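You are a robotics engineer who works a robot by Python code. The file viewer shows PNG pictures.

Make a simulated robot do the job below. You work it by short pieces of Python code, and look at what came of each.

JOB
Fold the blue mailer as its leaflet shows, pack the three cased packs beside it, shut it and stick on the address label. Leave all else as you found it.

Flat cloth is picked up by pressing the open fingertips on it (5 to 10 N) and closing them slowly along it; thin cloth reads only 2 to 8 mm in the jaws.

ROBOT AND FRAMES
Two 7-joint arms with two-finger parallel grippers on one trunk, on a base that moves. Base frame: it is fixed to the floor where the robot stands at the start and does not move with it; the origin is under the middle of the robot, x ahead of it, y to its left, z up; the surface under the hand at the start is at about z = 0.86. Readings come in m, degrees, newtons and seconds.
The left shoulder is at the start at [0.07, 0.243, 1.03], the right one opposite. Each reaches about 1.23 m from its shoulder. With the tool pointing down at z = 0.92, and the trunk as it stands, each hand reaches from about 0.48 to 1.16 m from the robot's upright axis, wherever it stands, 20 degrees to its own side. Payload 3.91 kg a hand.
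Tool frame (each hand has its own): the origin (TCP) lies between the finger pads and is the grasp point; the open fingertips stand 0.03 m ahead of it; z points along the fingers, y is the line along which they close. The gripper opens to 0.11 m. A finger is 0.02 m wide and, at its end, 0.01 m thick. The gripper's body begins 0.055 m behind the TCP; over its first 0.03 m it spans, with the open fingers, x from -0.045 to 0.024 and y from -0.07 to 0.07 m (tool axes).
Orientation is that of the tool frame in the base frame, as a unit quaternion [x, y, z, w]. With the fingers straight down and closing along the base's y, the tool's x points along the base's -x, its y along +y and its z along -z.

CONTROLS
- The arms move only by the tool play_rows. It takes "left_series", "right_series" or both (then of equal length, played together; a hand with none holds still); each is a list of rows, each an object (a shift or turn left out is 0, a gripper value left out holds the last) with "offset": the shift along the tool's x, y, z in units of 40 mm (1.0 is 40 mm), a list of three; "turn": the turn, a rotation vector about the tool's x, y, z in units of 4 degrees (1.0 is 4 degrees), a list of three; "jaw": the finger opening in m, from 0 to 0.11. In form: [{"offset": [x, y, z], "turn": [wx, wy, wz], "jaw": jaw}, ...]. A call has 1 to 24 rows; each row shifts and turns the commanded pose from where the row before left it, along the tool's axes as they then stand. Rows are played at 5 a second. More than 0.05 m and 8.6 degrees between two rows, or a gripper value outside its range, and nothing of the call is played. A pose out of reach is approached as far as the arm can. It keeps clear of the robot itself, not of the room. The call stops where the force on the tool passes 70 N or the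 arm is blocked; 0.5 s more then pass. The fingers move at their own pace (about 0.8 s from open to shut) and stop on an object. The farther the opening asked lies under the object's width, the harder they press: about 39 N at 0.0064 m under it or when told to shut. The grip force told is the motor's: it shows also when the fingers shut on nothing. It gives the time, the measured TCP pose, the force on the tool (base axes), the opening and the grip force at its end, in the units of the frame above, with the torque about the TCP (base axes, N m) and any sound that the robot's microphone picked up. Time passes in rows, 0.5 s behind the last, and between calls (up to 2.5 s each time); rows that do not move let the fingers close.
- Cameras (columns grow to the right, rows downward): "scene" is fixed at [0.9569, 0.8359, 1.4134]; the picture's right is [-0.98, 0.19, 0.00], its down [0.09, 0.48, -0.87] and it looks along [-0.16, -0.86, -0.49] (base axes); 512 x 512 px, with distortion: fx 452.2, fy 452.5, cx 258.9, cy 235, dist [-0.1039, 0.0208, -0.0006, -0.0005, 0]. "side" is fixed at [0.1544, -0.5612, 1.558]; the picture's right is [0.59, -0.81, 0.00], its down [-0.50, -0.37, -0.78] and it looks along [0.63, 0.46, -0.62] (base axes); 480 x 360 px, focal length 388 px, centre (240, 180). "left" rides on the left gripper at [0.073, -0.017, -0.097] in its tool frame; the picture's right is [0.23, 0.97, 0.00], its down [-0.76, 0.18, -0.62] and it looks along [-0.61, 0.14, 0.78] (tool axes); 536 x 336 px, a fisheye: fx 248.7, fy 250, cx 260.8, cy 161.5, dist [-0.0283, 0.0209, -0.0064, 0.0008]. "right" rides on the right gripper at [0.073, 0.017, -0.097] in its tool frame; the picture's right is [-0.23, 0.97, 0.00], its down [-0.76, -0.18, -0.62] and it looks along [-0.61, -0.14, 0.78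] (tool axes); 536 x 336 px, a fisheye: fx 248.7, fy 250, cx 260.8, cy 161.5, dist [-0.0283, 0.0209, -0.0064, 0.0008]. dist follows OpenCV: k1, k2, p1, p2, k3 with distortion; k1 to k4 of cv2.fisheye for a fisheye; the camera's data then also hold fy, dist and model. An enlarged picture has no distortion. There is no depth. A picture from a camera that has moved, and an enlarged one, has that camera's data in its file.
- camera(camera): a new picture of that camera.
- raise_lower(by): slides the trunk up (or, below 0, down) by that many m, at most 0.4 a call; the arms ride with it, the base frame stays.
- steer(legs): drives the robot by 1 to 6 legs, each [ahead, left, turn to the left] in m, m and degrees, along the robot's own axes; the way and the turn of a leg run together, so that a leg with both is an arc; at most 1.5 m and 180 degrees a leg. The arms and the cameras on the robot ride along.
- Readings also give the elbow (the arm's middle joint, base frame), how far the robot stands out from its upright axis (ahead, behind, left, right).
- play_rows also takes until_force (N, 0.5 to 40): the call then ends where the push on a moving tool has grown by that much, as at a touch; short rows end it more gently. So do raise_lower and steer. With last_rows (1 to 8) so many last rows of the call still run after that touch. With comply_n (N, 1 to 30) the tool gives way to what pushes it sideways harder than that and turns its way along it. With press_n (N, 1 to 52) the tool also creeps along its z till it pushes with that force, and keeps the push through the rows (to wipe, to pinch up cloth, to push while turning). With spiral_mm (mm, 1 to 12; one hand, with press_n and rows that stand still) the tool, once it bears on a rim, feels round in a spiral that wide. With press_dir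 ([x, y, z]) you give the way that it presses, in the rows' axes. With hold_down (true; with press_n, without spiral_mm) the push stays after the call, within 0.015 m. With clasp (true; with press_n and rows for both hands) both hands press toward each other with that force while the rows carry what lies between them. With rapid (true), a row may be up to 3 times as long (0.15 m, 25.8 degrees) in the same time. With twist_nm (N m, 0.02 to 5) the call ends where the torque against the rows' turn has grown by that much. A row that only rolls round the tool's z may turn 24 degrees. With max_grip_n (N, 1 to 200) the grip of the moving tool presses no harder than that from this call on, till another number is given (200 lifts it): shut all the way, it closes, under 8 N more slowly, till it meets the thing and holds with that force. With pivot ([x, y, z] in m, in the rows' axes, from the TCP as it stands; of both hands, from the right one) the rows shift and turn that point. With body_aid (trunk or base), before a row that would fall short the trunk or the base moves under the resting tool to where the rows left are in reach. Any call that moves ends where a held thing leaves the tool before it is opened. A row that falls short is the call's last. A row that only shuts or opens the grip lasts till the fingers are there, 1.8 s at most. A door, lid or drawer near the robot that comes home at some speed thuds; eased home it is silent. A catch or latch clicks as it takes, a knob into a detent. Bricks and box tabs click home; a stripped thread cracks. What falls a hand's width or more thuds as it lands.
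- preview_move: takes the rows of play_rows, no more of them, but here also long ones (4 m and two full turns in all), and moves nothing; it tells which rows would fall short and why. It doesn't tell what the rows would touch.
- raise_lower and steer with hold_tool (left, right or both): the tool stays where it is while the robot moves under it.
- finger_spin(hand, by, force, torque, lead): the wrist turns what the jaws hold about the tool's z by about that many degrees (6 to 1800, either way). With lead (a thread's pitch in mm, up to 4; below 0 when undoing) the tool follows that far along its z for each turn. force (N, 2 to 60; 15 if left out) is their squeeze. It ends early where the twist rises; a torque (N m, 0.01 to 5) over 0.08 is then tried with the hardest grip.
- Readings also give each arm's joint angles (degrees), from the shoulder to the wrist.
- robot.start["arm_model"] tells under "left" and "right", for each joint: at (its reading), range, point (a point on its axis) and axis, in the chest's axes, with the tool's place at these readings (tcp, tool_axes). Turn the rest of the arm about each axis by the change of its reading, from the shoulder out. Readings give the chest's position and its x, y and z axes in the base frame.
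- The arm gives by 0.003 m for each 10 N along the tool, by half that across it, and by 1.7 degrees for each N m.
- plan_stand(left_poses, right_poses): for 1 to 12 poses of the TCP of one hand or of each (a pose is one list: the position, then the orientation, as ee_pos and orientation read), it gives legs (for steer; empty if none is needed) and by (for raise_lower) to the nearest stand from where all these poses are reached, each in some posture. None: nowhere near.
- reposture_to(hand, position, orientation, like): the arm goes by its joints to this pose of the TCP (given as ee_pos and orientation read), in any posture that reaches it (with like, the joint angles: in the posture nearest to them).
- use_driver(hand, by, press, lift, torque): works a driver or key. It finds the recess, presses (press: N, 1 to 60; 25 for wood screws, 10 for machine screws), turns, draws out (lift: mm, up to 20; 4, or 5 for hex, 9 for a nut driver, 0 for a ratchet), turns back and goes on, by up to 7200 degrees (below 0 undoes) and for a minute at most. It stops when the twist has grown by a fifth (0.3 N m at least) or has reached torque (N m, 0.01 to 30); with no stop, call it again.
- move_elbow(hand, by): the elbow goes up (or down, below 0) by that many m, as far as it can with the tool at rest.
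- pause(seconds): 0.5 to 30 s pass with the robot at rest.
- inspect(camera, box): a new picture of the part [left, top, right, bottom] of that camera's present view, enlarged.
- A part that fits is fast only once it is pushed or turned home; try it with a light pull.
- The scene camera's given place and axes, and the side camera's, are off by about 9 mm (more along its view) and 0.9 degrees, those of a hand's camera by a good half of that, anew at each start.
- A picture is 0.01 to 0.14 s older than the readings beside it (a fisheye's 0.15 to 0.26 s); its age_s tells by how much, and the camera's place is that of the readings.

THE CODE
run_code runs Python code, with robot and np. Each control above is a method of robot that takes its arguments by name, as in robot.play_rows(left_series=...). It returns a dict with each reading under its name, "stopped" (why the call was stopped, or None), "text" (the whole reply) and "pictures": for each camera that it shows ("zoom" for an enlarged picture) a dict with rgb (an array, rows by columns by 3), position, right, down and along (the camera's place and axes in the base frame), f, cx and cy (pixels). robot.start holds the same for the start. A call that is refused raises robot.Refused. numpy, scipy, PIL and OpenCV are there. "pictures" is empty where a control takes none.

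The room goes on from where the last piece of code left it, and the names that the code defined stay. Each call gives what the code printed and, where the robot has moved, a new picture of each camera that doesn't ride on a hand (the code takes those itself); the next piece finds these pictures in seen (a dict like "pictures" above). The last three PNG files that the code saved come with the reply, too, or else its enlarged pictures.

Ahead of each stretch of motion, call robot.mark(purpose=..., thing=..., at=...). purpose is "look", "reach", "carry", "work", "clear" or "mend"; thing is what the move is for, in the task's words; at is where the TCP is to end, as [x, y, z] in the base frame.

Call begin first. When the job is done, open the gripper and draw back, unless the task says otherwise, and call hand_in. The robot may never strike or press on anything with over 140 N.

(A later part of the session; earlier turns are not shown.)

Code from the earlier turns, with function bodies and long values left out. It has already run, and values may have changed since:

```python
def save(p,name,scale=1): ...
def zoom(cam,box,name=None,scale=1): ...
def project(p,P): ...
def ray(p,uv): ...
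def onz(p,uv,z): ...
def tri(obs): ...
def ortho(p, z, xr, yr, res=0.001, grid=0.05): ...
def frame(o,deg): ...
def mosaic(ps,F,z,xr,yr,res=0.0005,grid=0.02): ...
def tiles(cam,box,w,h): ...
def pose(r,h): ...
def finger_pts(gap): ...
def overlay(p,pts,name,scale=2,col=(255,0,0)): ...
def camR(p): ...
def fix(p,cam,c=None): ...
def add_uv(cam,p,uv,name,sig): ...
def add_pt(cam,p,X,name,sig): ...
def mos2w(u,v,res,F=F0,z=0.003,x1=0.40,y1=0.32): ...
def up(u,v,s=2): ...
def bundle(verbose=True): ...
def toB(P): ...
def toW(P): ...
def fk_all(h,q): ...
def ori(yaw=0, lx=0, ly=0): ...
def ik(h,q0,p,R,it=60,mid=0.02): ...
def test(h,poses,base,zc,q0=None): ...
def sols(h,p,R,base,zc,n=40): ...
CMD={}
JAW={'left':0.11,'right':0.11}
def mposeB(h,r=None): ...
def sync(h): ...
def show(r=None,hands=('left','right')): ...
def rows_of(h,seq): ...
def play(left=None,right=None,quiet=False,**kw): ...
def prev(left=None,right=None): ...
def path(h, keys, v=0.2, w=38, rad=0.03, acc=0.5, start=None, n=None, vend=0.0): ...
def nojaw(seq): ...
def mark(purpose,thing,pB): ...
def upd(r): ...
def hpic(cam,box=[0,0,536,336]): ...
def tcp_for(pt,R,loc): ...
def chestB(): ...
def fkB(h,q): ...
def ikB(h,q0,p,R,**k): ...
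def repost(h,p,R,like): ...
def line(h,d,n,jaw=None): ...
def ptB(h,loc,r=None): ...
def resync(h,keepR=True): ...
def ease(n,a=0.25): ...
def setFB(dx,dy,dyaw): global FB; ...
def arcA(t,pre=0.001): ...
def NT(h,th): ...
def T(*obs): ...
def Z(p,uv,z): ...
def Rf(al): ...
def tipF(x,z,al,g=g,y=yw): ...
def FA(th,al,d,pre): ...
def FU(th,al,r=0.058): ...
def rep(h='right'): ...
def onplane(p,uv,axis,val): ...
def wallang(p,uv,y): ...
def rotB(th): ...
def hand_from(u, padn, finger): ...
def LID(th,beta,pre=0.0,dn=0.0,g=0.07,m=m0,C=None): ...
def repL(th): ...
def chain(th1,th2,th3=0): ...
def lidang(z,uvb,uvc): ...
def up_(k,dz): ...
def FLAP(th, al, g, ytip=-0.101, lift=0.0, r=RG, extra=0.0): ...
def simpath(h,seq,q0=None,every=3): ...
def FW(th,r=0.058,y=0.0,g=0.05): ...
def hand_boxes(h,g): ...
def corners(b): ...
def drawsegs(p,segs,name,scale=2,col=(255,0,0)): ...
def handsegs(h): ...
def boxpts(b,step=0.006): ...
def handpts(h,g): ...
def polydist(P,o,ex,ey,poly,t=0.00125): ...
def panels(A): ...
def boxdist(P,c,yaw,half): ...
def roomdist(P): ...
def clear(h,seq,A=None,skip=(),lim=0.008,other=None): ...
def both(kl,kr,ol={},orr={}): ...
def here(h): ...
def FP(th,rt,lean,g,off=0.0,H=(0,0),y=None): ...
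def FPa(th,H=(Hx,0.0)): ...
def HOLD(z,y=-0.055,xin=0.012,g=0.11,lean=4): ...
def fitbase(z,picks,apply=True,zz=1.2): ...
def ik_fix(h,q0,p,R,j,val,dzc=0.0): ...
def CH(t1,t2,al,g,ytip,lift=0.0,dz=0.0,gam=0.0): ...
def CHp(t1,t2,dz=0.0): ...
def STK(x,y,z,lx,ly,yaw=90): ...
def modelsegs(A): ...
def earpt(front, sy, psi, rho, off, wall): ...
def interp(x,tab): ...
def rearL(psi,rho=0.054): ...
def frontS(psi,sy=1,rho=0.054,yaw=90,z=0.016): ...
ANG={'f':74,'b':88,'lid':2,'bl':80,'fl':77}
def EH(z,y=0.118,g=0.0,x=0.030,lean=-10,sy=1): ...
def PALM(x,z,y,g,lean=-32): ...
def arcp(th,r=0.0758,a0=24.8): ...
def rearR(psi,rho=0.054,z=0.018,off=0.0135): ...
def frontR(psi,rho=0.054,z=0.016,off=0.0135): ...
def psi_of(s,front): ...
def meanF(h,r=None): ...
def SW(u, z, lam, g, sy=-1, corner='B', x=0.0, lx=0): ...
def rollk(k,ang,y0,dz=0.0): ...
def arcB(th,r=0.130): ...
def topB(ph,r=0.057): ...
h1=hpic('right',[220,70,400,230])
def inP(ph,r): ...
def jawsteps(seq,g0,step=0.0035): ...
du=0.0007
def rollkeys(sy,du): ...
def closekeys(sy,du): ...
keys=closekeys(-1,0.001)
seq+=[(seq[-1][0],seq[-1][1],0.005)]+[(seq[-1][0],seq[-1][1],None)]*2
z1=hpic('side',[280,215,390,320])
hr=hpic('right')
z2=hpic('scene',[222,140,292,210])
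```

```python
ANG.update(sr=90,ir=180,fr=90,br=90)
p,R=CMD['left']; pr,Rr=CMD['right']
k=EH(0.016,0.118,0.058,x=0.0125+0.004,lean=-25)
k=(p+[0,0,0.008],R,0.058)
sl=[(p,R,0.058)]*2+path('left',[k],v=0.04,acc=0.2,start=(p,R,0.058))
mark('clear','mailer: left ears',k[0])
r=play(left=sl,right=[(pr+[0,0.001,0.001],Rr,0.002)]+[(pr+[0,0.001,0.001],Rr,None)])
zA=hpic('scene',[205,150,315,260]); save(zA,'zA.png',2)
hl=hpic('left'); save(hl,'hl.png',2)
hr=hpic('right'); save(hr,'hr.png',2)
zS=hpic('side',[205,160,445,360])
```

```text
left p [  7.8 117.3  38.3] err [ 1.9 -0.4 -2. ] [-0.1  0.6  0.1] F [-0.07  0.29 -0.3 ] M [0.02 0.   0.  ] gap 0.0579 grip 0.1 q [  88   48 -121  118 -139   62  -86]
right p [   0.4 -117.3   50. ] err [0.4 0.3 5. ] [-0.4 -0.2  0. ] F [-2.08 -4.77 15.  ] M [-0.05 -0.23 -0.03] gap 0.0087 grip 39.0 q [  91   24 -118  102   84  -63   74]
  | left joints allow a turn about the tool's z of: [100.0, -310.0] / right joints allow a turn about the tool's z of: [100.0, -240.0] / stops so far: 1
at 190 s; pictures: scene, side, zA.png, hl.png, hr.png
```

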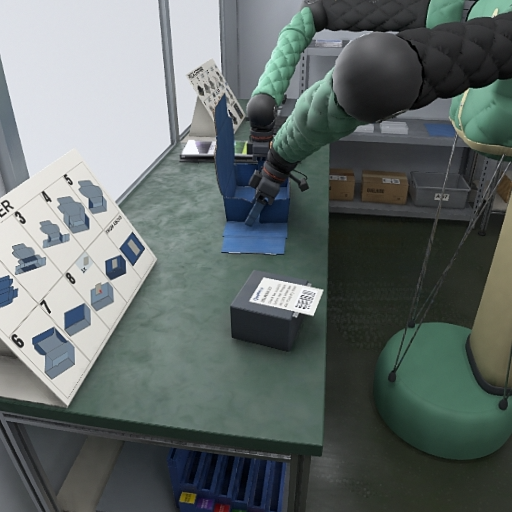

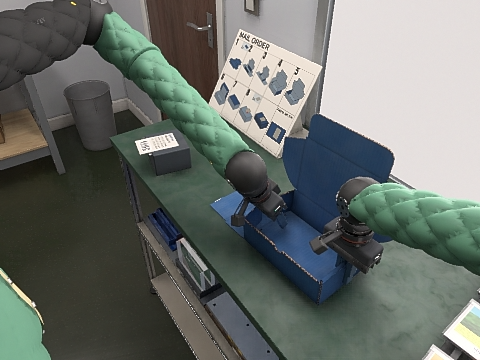

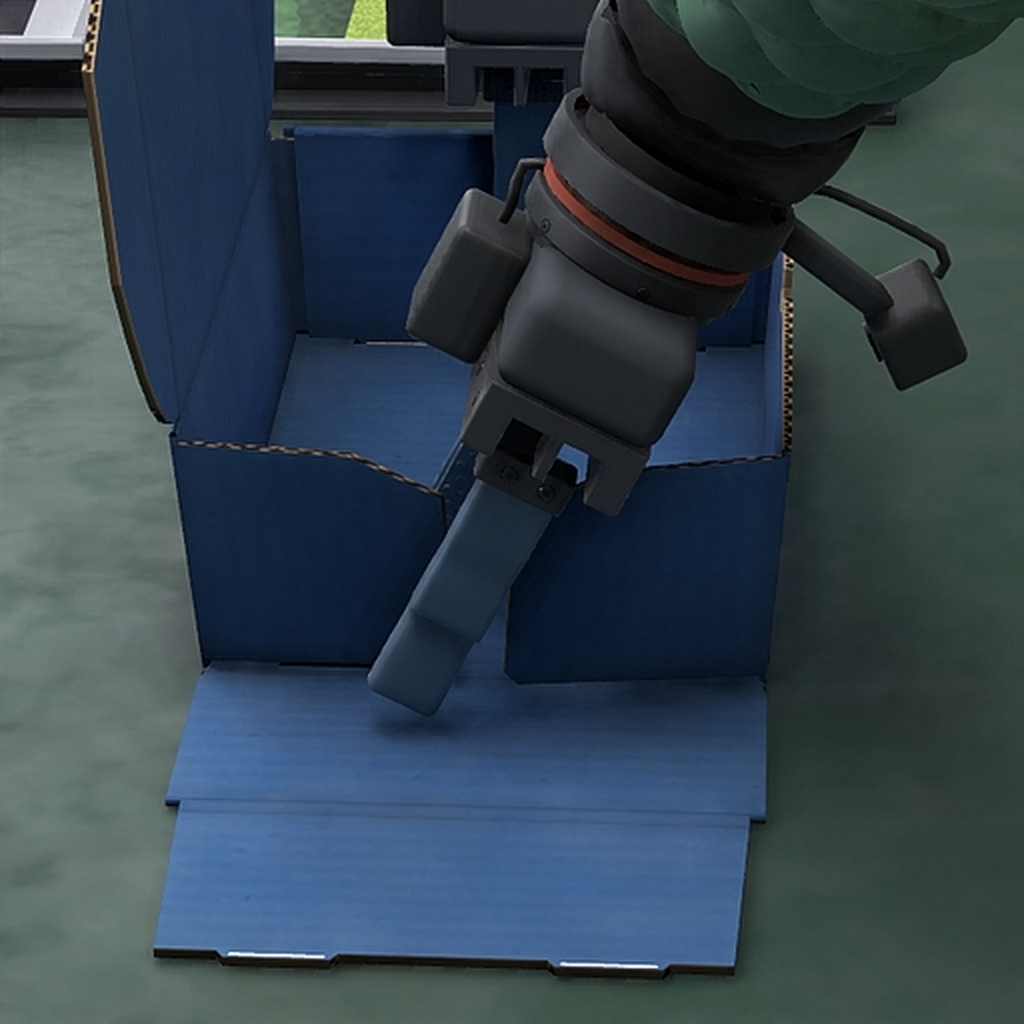

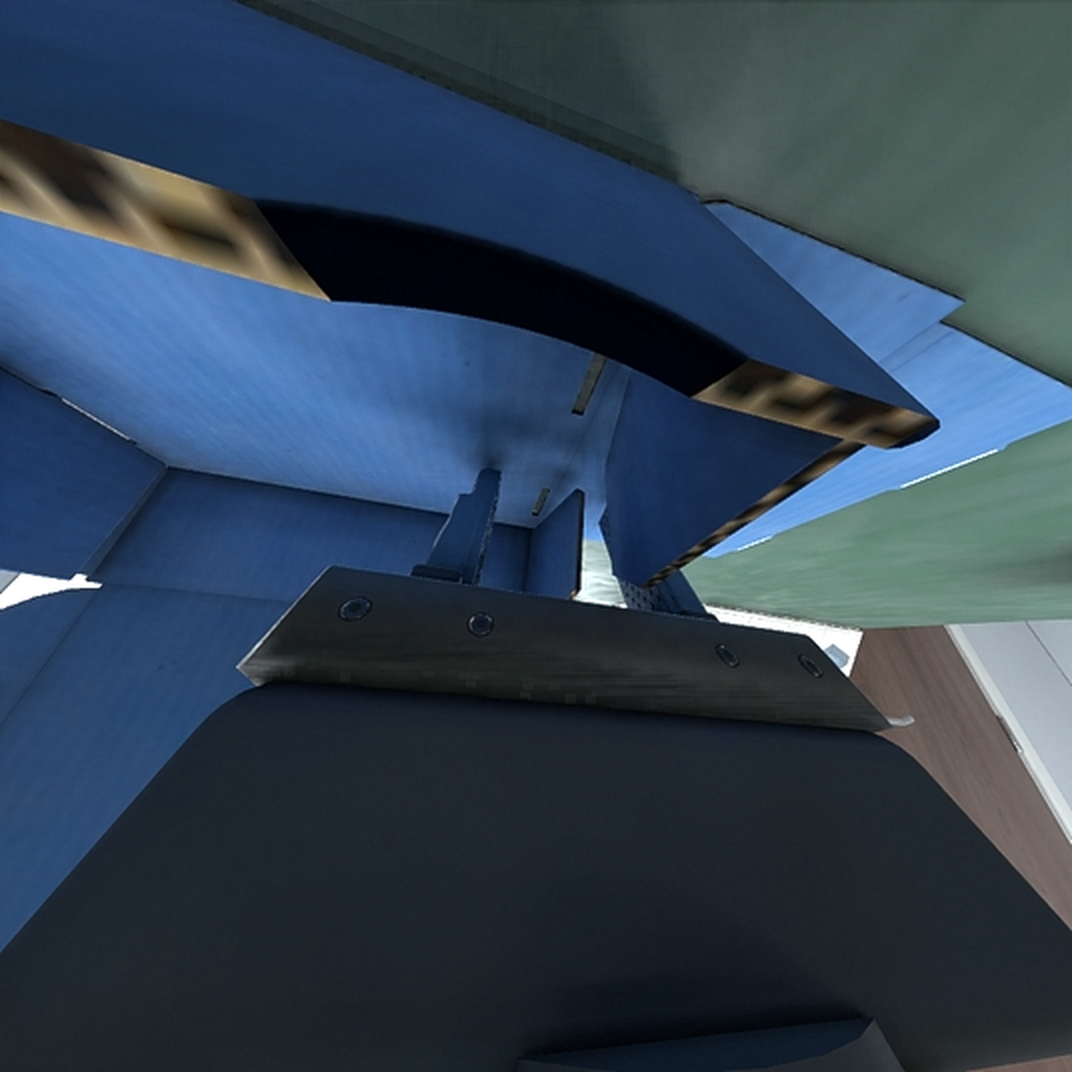

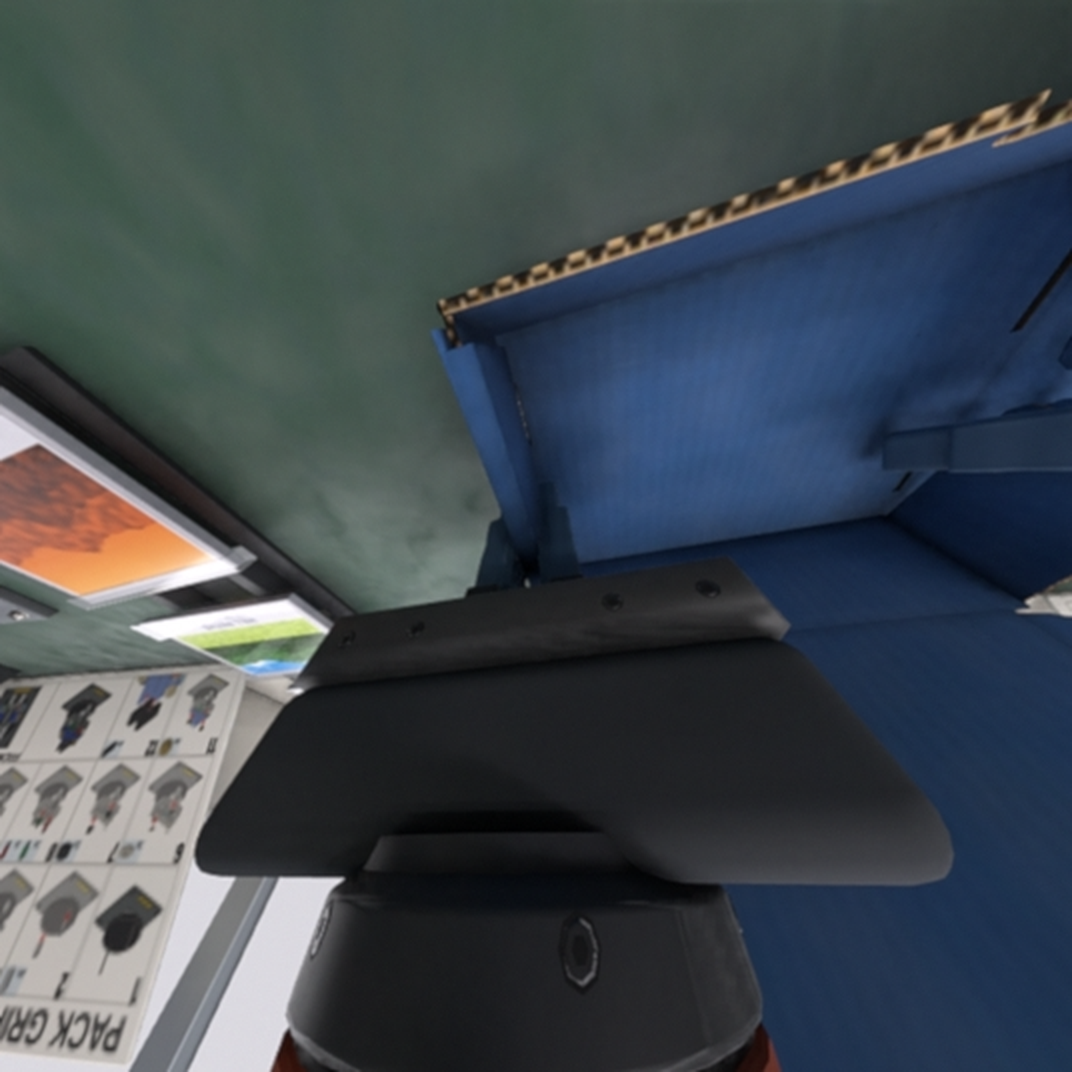

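```python
print('front ear tip',T((zA,(507,672)),(hl,(601,522))))
fitbase(zA,{(58,114.4):(280,663),(81,194):(167,802),(-81,194):(766,818)},apply=False,zz=1.8)
fitbase(hl,{(-26,114.4):(578,414),(26,114.4):(544,489),(58,114.4):(535,515)},apply=False,zz=1.5)
print(Z(hl,(578,414),1.5),Z(hl,(544,489),1.5),Z(hl,(535,515),1.5),Z(hl,(963,299),2))
def frontL(psi,z=0.016,g=0.058,rho=0.054):
    t=np.radians(psi); off=0.010*abs(np.cos(t))+0.005*abs(np.sin(t))+0.0008
    c=earpt(True,1,psi,rho,off,85); c[0]-=(z-0.016)*0.08
    lx,ly=interp(psi,[(60,-4,4),(100,1,6),(135,3,8),(175,3,8)]); R=ori(0,lx,ly)
    return (tcp_for([c[0],c[1],z],R,[0,g/2+0.005,0.03]),R,g)
keys=[frontL(68)]+[frontL(a) for a in (85,100,115,130,145,160,173)]
s1=path('left',keys,v=[0.08]+[0.07]*5+[0.05,0.03],w=30,rad=0.007)
preL=SW(0.282,0.044,35,0.0,1)
k_up=frontL(84,0.092); R=ori(0,0,22); k_out=(tcp_for([-0.008,0.215,0.098],R,[0,0,0.03]),R,0.03)
keys=[frontL(150,0.024),frontL(125,0.042),frontL(100,0.066),k_up,k_out,preL]
s2=path('left',keys,v=[0.08,0.09,0.1,0.12,0.18,0.16],w=40,rad=[0.008,0.008,0.01,0.015,0.04],start=s1[-1])
ANG.update(f=85,b=85,fl=86,bl=81)
print(len(s1),len(s2)); clear('left',s1,ANG,skip=('earfl',),other=here('right'),lim=0.03); clear('left',s2[6:],ANG,other=here('right'),lim=0.012)
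simpath('left',s1+s2,every=4)
```

```text
front ear tip (array([ -0.8, 140.3,  23.2]), array([11.4, 11.4]))
shift [0.9 4. ] 0.18 res 0.9
shift [ 2.7 -0.6] -0.46 res 0.7
[-22.5 114.3   1.5] [ 30.  112.9   1.5] [ 61.3 113.8   1.5] [-78.1 192.4   2. ]
16 15
clear left {'base/fing': (np.float64(29.1), 0), 'base/tip': (np.float64(7.3), 0), 'earbl/fing': (np.float64(15.5), 1), 'earbl/tip': (np.float64(14.6), 2), 'f/brk': (np.float64(18.9), 15), 'f/cam': (np.float64(20.3), 0), 'f/fing': (np.float64(9.2), 15), 'f/rail': (np.float64(26.7), 15), 'f/tip': (np.float64(6.8), 15), 'outl/tip': (np.float64(8.2), 0), 'table/tip': (np.float64(9.3), 0)}
clear left {}
0 [  4. 118.  41.] [  83   50 -115  118 -138   64  -89] err 0 0 elb [-0.21  0.55  0.43] wr [-0.08  0.12  0.21]
4 [-28. 116.  47.] [  76   52 -102  116 -115   68 -106] err 0 0 elb [-0.23  0.57  0.39] wr [-0.05  0.13  0.24]
8 [-27.  73.  50.] [  73   48  -96  111 -104   71 -111] err 0 0 elb [-0.21  0.54  0.36] wr [-0.02  0.1   0.24]
12 [-52.  40.  50.] [  71   47  -95  113 -105   72 -107] err 0 0 elb [-0.21  0.53  0.35] wr [-0.04  0.07  0.24]
16 [-58.  38.  51.] [  70   47  -94  114 -105   72 -106] err 0 0 elb [-0.21  0.53  0.35] wr [-0.05  0.06  0.24]
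20 [-30.  75.  87.] [  73   50  -93  114 -103   74 -110] err 0 0 elb [-0.22  0.55  0.37] wr [-0.02  0.1   0.28]
24 [-19. 172. 125.] [  72   62  -89  116  -96   68 -122] err 0 0 elb [-0.3   0.63  0.4 ] wr [-0.02  0.22  0.31]
28 [ -2. 288.  78.] [  59   71  -80  106  -76   56 -151] err 0 0 elb [-0.39  0.67  0.38] wr [-0.    0.39  0.24]
30 [  0. 307.  63.] [  53   71  -74  103  -73   56 -157] err 0 0 elb [-0.4   0.68  0.37] wr [-0.    0.42  0.22]
at 190 s; pictures: none, as the robot has not moved
```

```python
setFB(0.0018,0.0005,-0.2)
keys=[frontL(68)]+[frontL(a) for a in (85,100,115,130,145,160,173)]
s1=nojaw(path('left',keys,v=[0.08]+[0.07]*5+[0.05,0.03],w=30,rad=0.007))
keys=[frontL(150,0.024),frontL(125,0.042),frontL(100,0.066),k_up,k_out,preL]
s2=jawsteps(path('left',keys,v=[0.08,0.09,0.1,0.12,0.18,0.16],w=40,rad=[0.008,0.008,0.01,0.015,0.04],start=(s1[-1][0],s1[-1][1],0.058)),0.058)
rr=prev(left=s1+s2); print([j for _,_,j in s2])
if 'every row' in rr['text']:
    mark('work','mailer: left front ear',s1[-1][0]); r=play(left=s1)
    z0=hpic('scene',[250,170,310,230]); save(z0,'z0.png',1)
    mark('reach','mailer: left side wall',preL[0]); r=play(left=s2); print(toB(r['left_elbow']))
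    zS=hpic('side',[205,160,445,360]); save(zS,'zS.png',2)
    hl=hpic('left'); save(hl,'hl.png',2)
```

```text
preview: every row is in reach
[None, None, None, None, None, None, None, 0.04975870795721067, 0.04206517567807902, 0.03427046991118827, 0.025414498355736156, 0.016008025961068966, 0.007296208929501321, None, 0.0]
left p [-59.1  36.5  49.5] err [ 1.8  0.2 -0.9] [-0.1  0.5 -0.1] F [ 0.49 -0.7  -0.8 ] M [ 0.01 -0.04  0.  ] gap 0.0579 grip 0.1 q [  89   43 -118  115  -98   58 -103]
right p [  -0.9 -115.2   50.6] err [0.5 2.9 5.6] [-0.3 -0.3  0.1] F [ 0.53 -2.03 15.6 ] M [-0.09 -0.01  0.17] gap 0.0087 grip 39.1 q [  91   24 -118  102   84  -63   74]
  | left joints allow a turn about the tool's z of: [70.0, -280.0] / stops so far: 1
left p [  3.5 307.2  62.2] err [ 3.5 -0.2 -0.6] [-0.1  0.4 -0.1] F [-0.39 -0.1  -0.4 ] M [0.03 0.02 0.  ] gap 0.0 grip 29.7 q [  82   71 -109  103  -62   47 -162]
right p [  -0.8 -115.1   50.6] err [0.6 3.  5.6] [-0.2 -0.3  0. ] F [ 0.23 -1.7  13.1 ] M [-0.07 -0.29 -0.03] gap 0.0087 grip 39.3 q [  91   25 -118  102   84  -63   74]
  | left joints allow a turn about the tool's z of: [10.0, -350.0] / stops so far: 1
[-0.37331252  0.67281105  0.4453    ]
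at 198 s; pictures: scene, side, z0.png, zS.png, hl.png
```

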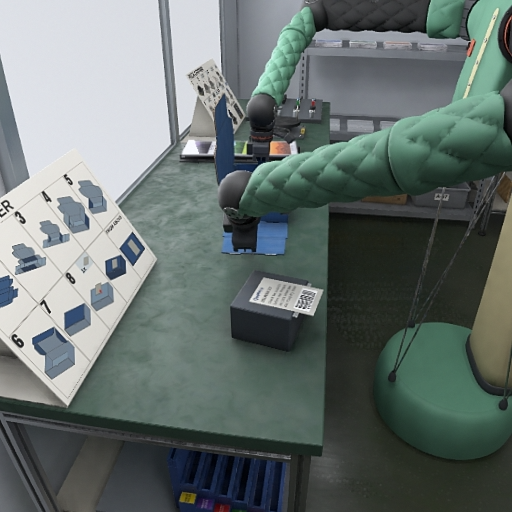

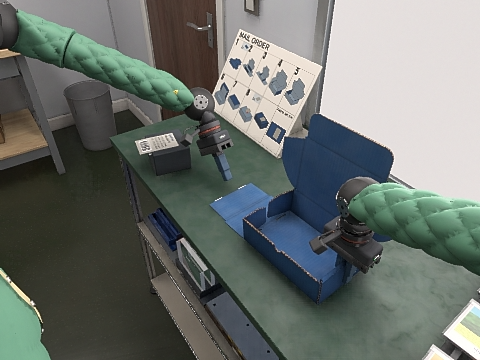

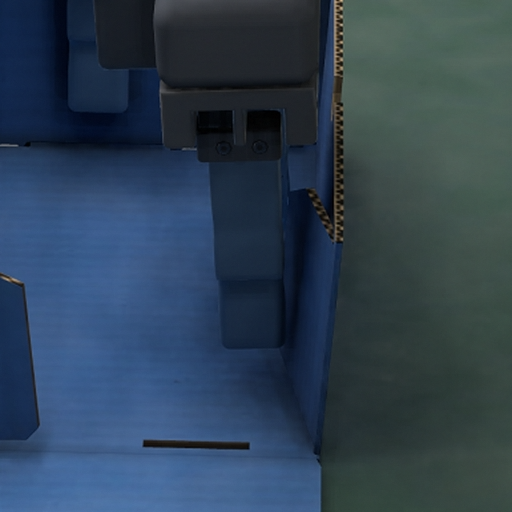

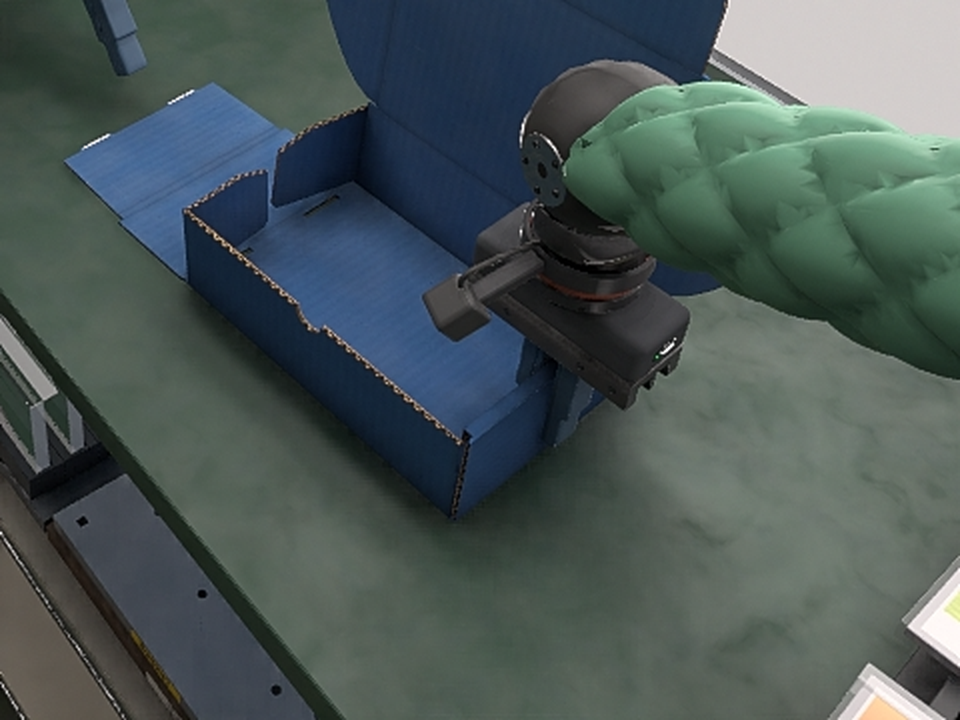

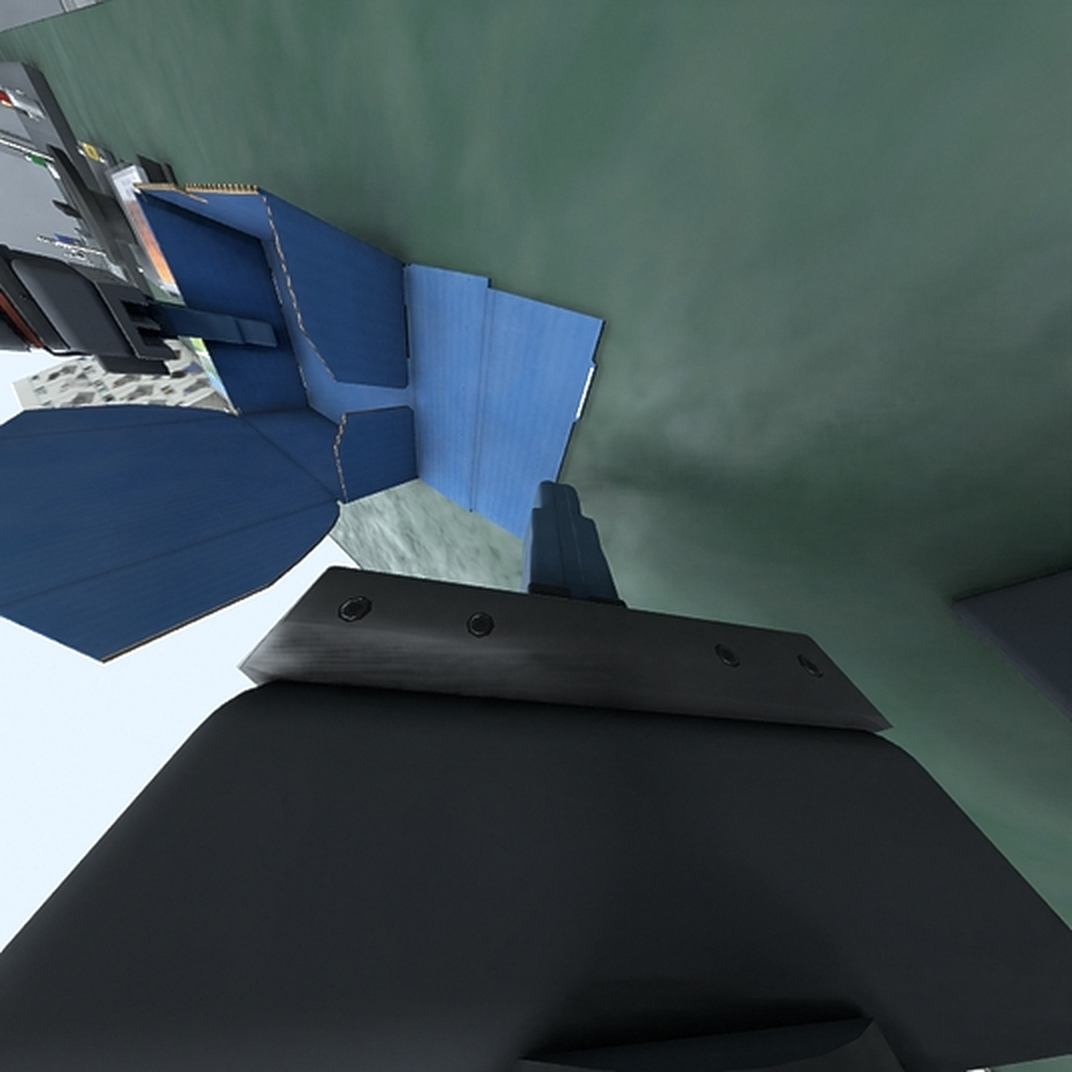

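```python
print('front ear tip',T((zS,(266,172)),(hl,(336,381))),'rear',T((zS,(276,152)),(hl,(346,413))))
print('corners',Z(hl,(603,321),2),Z(hl,(489,278),2),Z(hl,(412,264),2),Z(hl,(417,478),2),Z(hl,(471,511),2),Z(zS,(65,161),2),Z(zS,(213,82),2))
RH=(CMD['right'][0].copy(),CMD['right'][1].copy(),None)
sr=[rollk((RH[0]+np.array([0,0.002,0.0062])*min(1,2.5*t),RH[1],None),9*t,-0.122) for t in ease(7,0.35)]
mark('work','mailer: left side wall',sr[-1][0])
r=play(right=sr)
zS=hpic('side',[205,140,445,340]); save(zS,'zS.png',2)
hl=hpic('left'); save(hl,'hl.png',2)
```

```text
front ear tip (array([-10.6, 122.5,  60.8]), array([0.9, 0.9])) rear (array([  6.7, 131.7,  62.9]), array([0.8, 0.8]))
corners [-74.8 270.2   2. ] [-81.8 194.1   2. ] [-81.3 124.2   2. ] [ 80.  114.4   2. ] [ 77.2 195.3   2. ] [-75.6 272.5   2. ] [ 70.9 274.7   2. ]
left p [  3.8 307.   62.3] err [ 3.8 -0.4 -0.5] [-0.1  0.4 -0.1] F [ 0.05  0.22 -0.1 ] M [-0.01 -0.   -0.01] gap 0.0 grip 29.6 q [  82   72 -109  104  -62   47 -162]
right p [  -0.7 -123.5   51.9] err [0.7 0.6 0.4] [-0.1  0.1 -0.1] F [ 0.82  0.01 -0.8 ] M [-0.15  0.04  0.04] gap 0.0087 grip 39.0 q [  88   29 -115  103   85  -57   70]
  | right joints allow a turn about the tool's z of: [100.0, -240.0] / stops so far: 1
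at 200 s; pictures: scene, side, zS.png, hl.png
```

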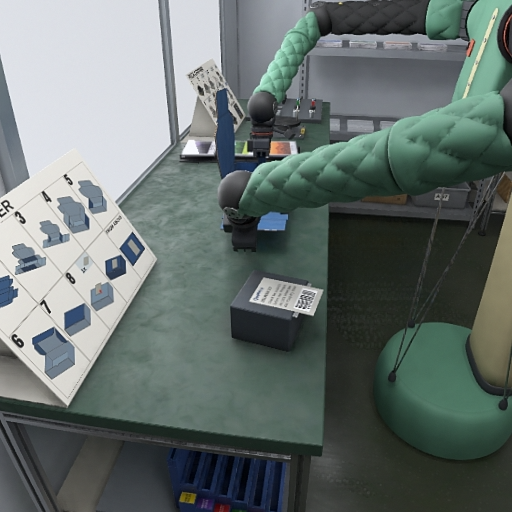

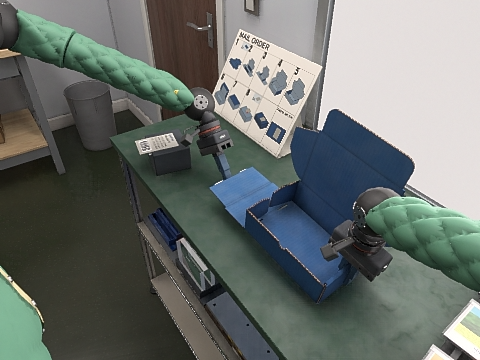

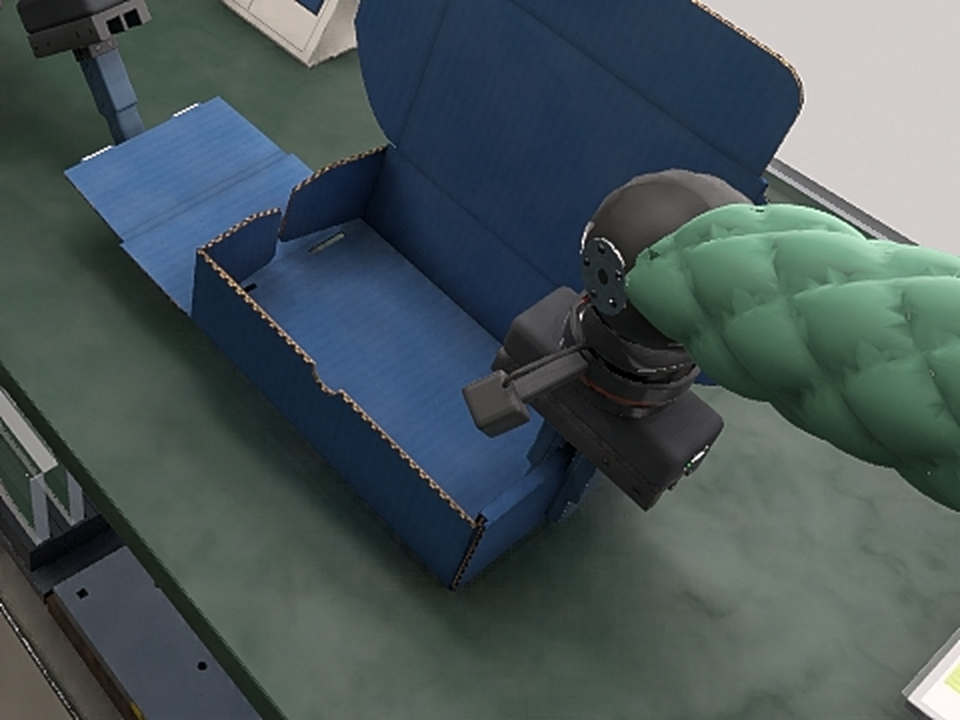

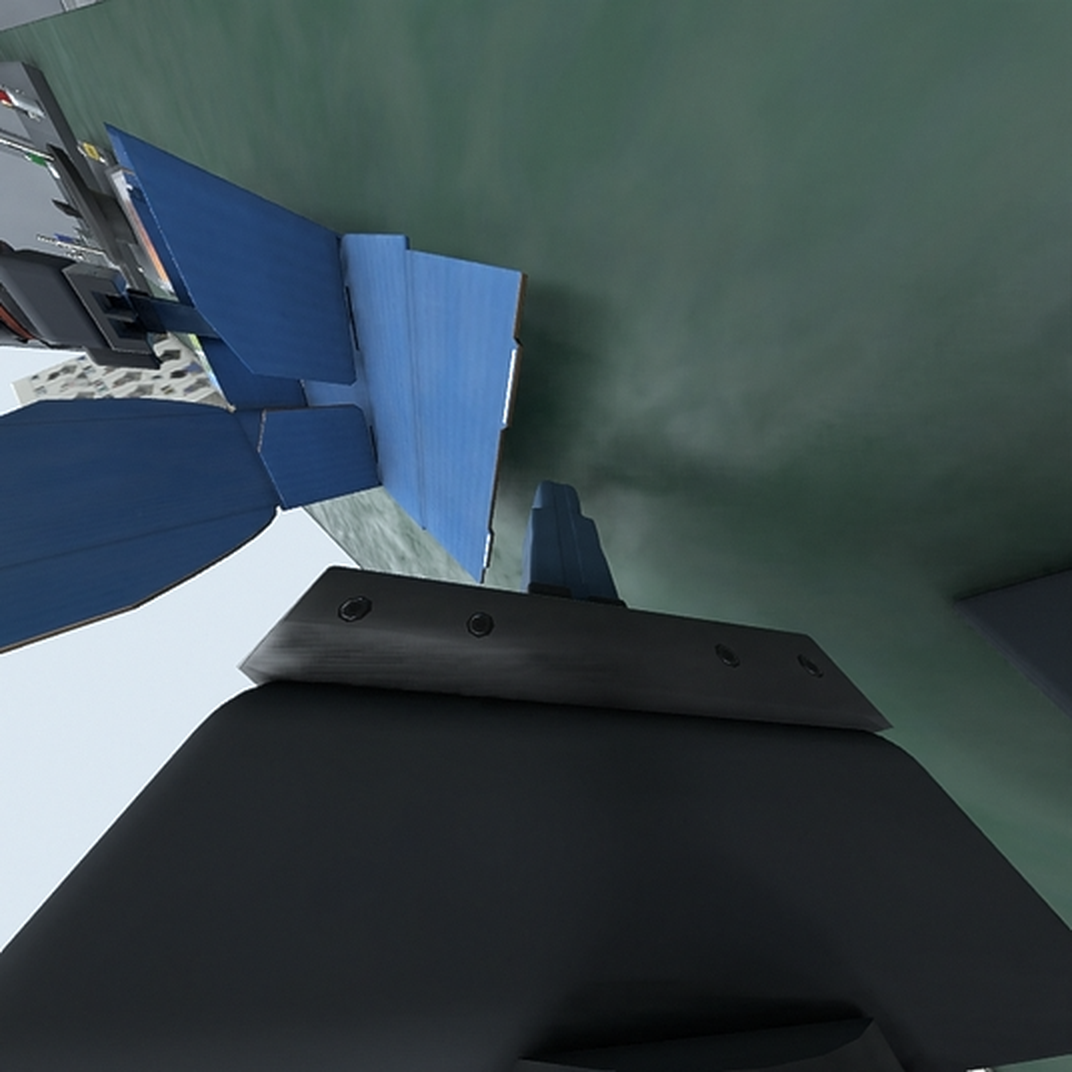

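```python
e1=T((zS,(65,173)),(hl,(522,272))); e2=T((zS,(219,96)),(hl,(481,582))); print(e1,e2)
if e1[0][2]>52 and 258<e1[0][1]<274:
    X0=-0.004
    ins=SW(0.251,0.027,35,0.0,1,x=X0)
    sa=path('left',[ins],v=0.07,acc=0.3)
    keys=[SW(*arcB(t),l,g,1,x=X0) for t,l,g in ((20,35,0),(32,35,0),(45,35,0.0),(57,34,0.015),(68,32,0.030),(79,30,0.045),(90,28,0.058))]+[SW(*topB(14),27,0.058,1,x=X0)]
    sb=path('left',keys,v=[0.04,0.05,0.065,0.08,0.08,0.08,0.07,0.05],rad=0.012,start=ins)
    seq=jawsteps(sa+sb,0.0)
    RH1=(RH[0]+[0,0.0005,0.002],RH[1],None)
    sr=[(CMD['right'][0],CMD['right'][1],None)]*len(sa)+[rollk((RH1[0]+np.array([0,0.0015,0.0042])*min(1,2.5*(1-t)),RH[1],None),9-9.7*t,-0.122) for t in ease(6,0.35)]
    rr=prev(left=seq)
    if 'every row' in rr['text']:
        mark('work','mailer: left side wall',seq[-1][0])
        r=play(left=seq,right=sr)
        zS=hpic('side',[195,150,335,270]); save(zS,'zS.png',2)
        hl=hpic('left'); save(hl,'hl.png',2)
        zA=hpic('scene',[205,150,315,260]); save(zA,'zA.png',2)
```

```text
(array([-75.2, 267.2,  63.4]), array([0.2, 0.2])) (array([ 69.6, 267.7,  63.2]), array([0.9, 0.9]))
preview: every row is in reach
left p [ -2.2 154.7 137.5] err [ 1.8 -2.1 -0.4] [-0.3  0.9  0.1] F [ 0.3   1.63 -0.3 ] M [-0.01  0.03  0.04] gap 0.0578 grip 0.0 q [  93   61 -113  113  -78   48 -132]
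right p [  -0.7 -114.9   49.3] err [0.6 2.1 2.4] [ 0.  -0.3  0. ] F [ 1.49 -0.96  8.8 ] M [ 0.1  -0.9   0.02] gap 0.0087 grip 39.5 q [  91   25 -118  102   83  -63   74]
  | left joints allow a turn about the tool's z of: [40.0, -310.0] / right joints allow a turn about the tool's z of: [100.0, -240.0] / stops so far: 1
at 205 s; pictures: scene, side, zS.png, hl.png, zA.png
```

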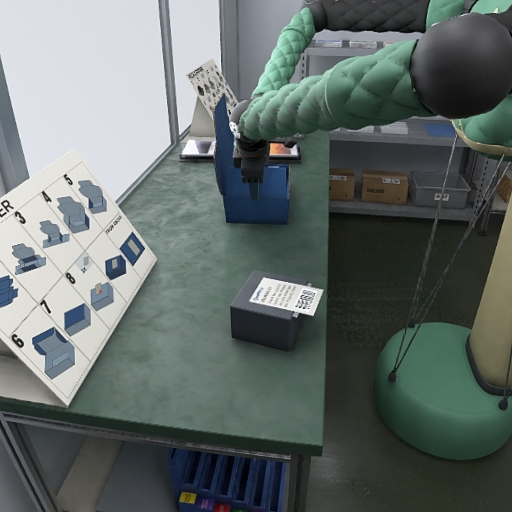

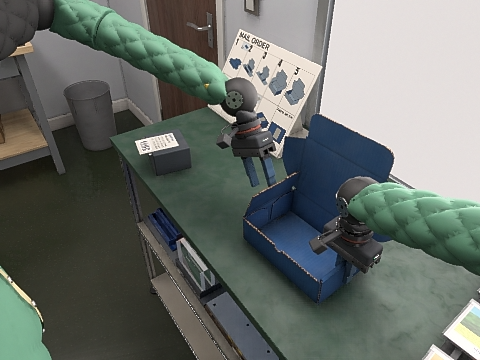

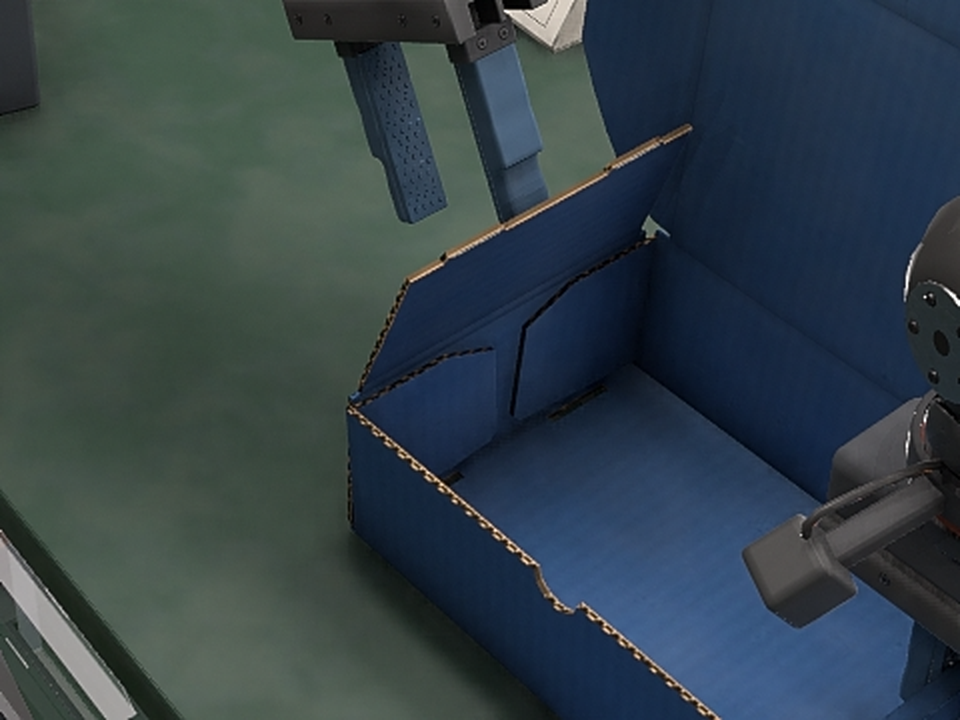

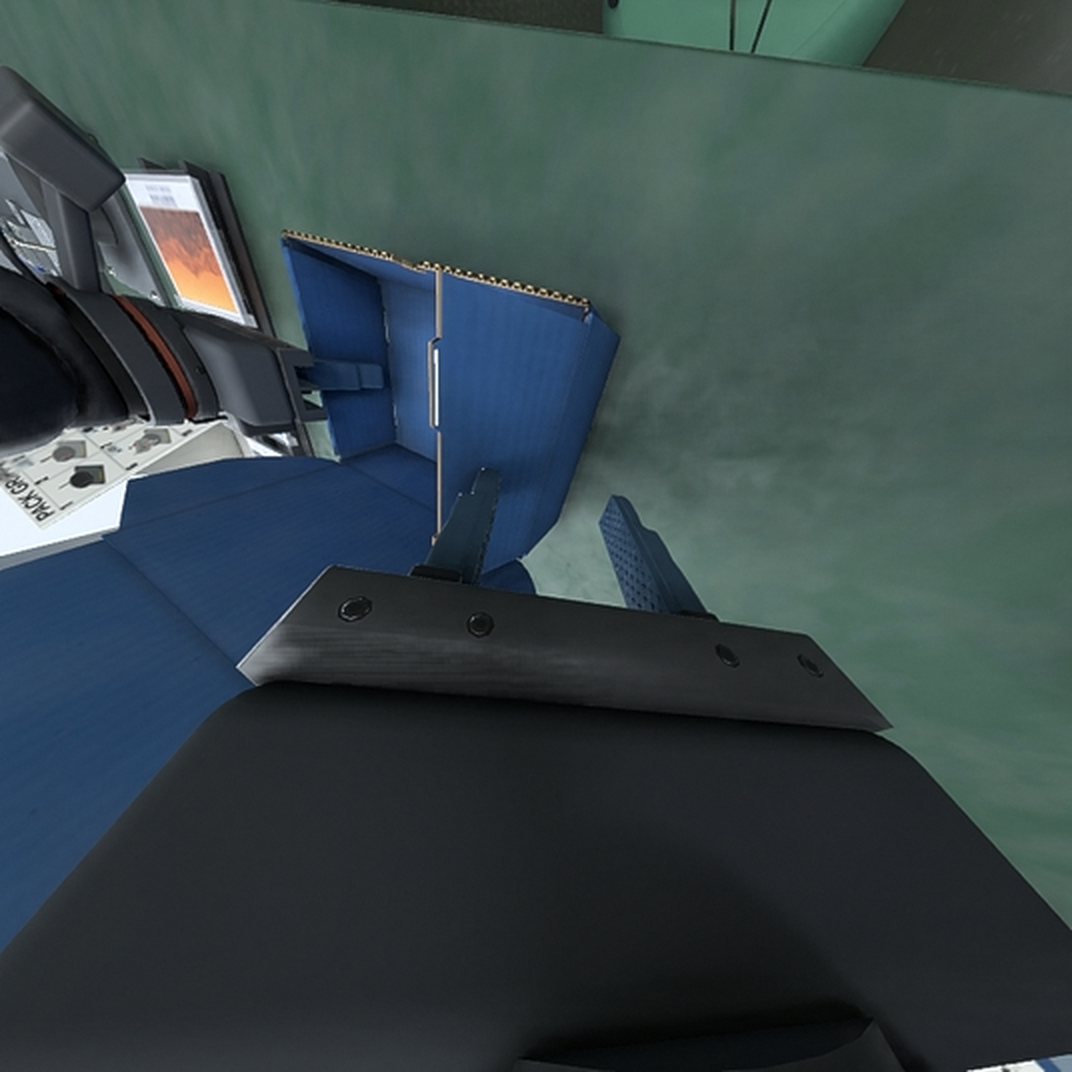

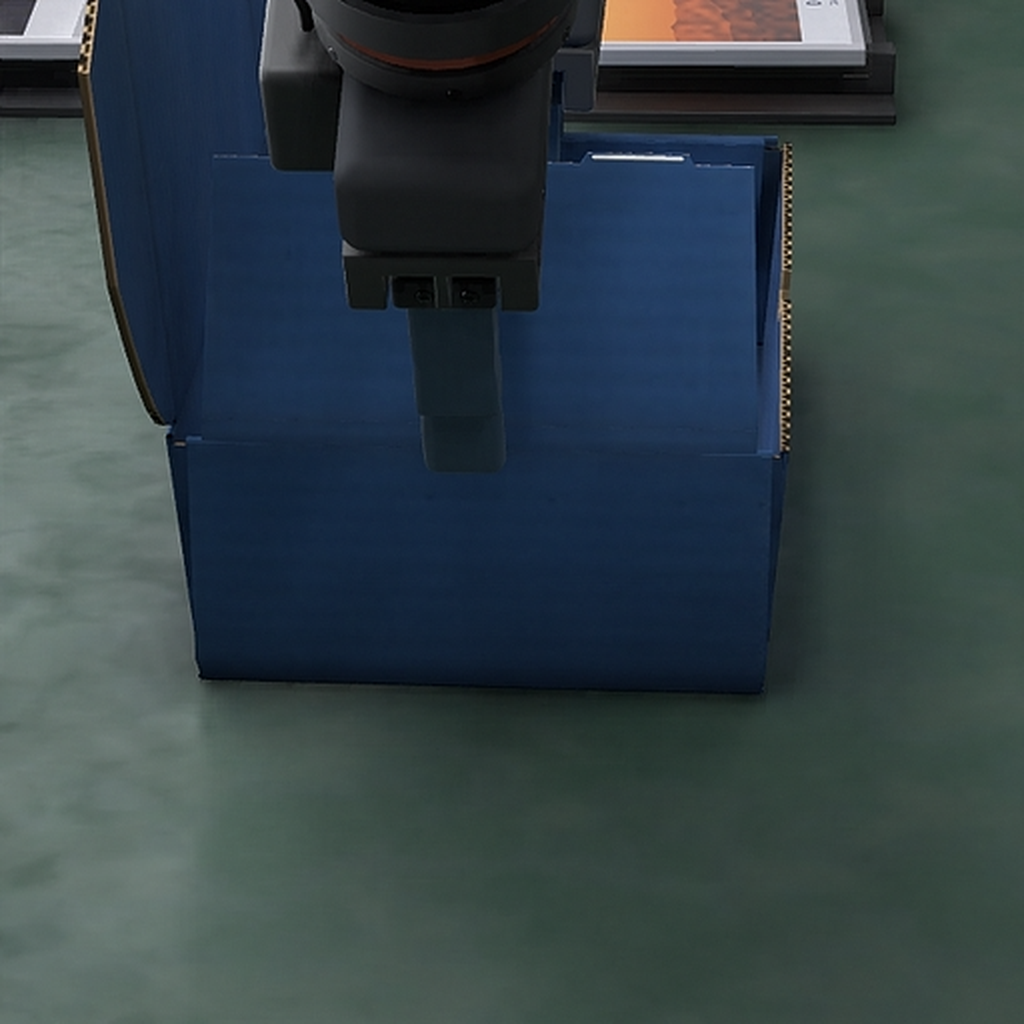

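```python
a=T((zS,(351,395)),(hl,(594,312)),(zA,(778,457))); b=T((zA,(176,440)),(hl,(527,555))); print(a,b)
print('bottom',Z(zA,(200,679),0),Z(zA,(764,692),0),Z(hl,(620,338),0),Z(hl,(557,523),0))
uo=(a[0][1]+b[0][1])/2/1000; print('outer top u',uo)
```

```text
(array([-81.8, 122.3,  74. ]), array([1.4, 0.8, 1.6])) (array([ 81.9, 120.4,  70.6]), array([1.9, 1.9]))
bottom [ 78.6 125.2   0. ] [-81.2 123.1   0. ] [-80.7 120.6   0. ] [ 81.7 121.1   0. ]
outer top u 0.12135
at 205 s; pictures: none, as the robot has not moved
```

```python
sh=lambda K,dx:[(k[0]+[dx,0,0],k[1],k[2]) for k in K]
keys=sh(rollkeys(1,0.0018),-0.002)
s1=jawsteps(path('left',keys,v=0.05,rad=0.008),0.058)
clear('left',s1,ANG,skip=('outl','inl','earfl','earbl'),other=here('right'),lim=0.015)
mark('work','mailer: left inner wall',s1[-1][0])
r=play(left=s1)
zS=hpic('side',[195,150,335,270]); save(zS,'zS.png',2)
hr=hpic('right',[300,60,536,300]); save(hr,'hr.png',2)
hl=hpic('left'); save(hl,'hl.png',2)
```

```text
clear left {}
left p [  1.4 107.5  60.2] err [ 3.4 -1.3 -1.2] [-0.3  0.6  0.1] F [ 0.03 -0.92  2.8 ] M [-0.12 -0.05  0.03] gap 0.0455 grip 1.1 q [  93   49 -120  110  -93   53 -115]
right p [  -0.4 -115.1   49.2] err [1.  1.9 2.3] [ 0.2 -0.4 -0.3] F [ 0.6  -1.91  8.3 ] M [ 0.08 -1.   -0.24] gap 0.0087 grip 39.1 q [  91   25 -118  102   83  -64   75]
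  | left joints allow a turn about the tool's z of: [50.0, -290.0] / stops so far: 1
at 208 s; pictures: scene, side, zS.png, hr.png, hl.png
```

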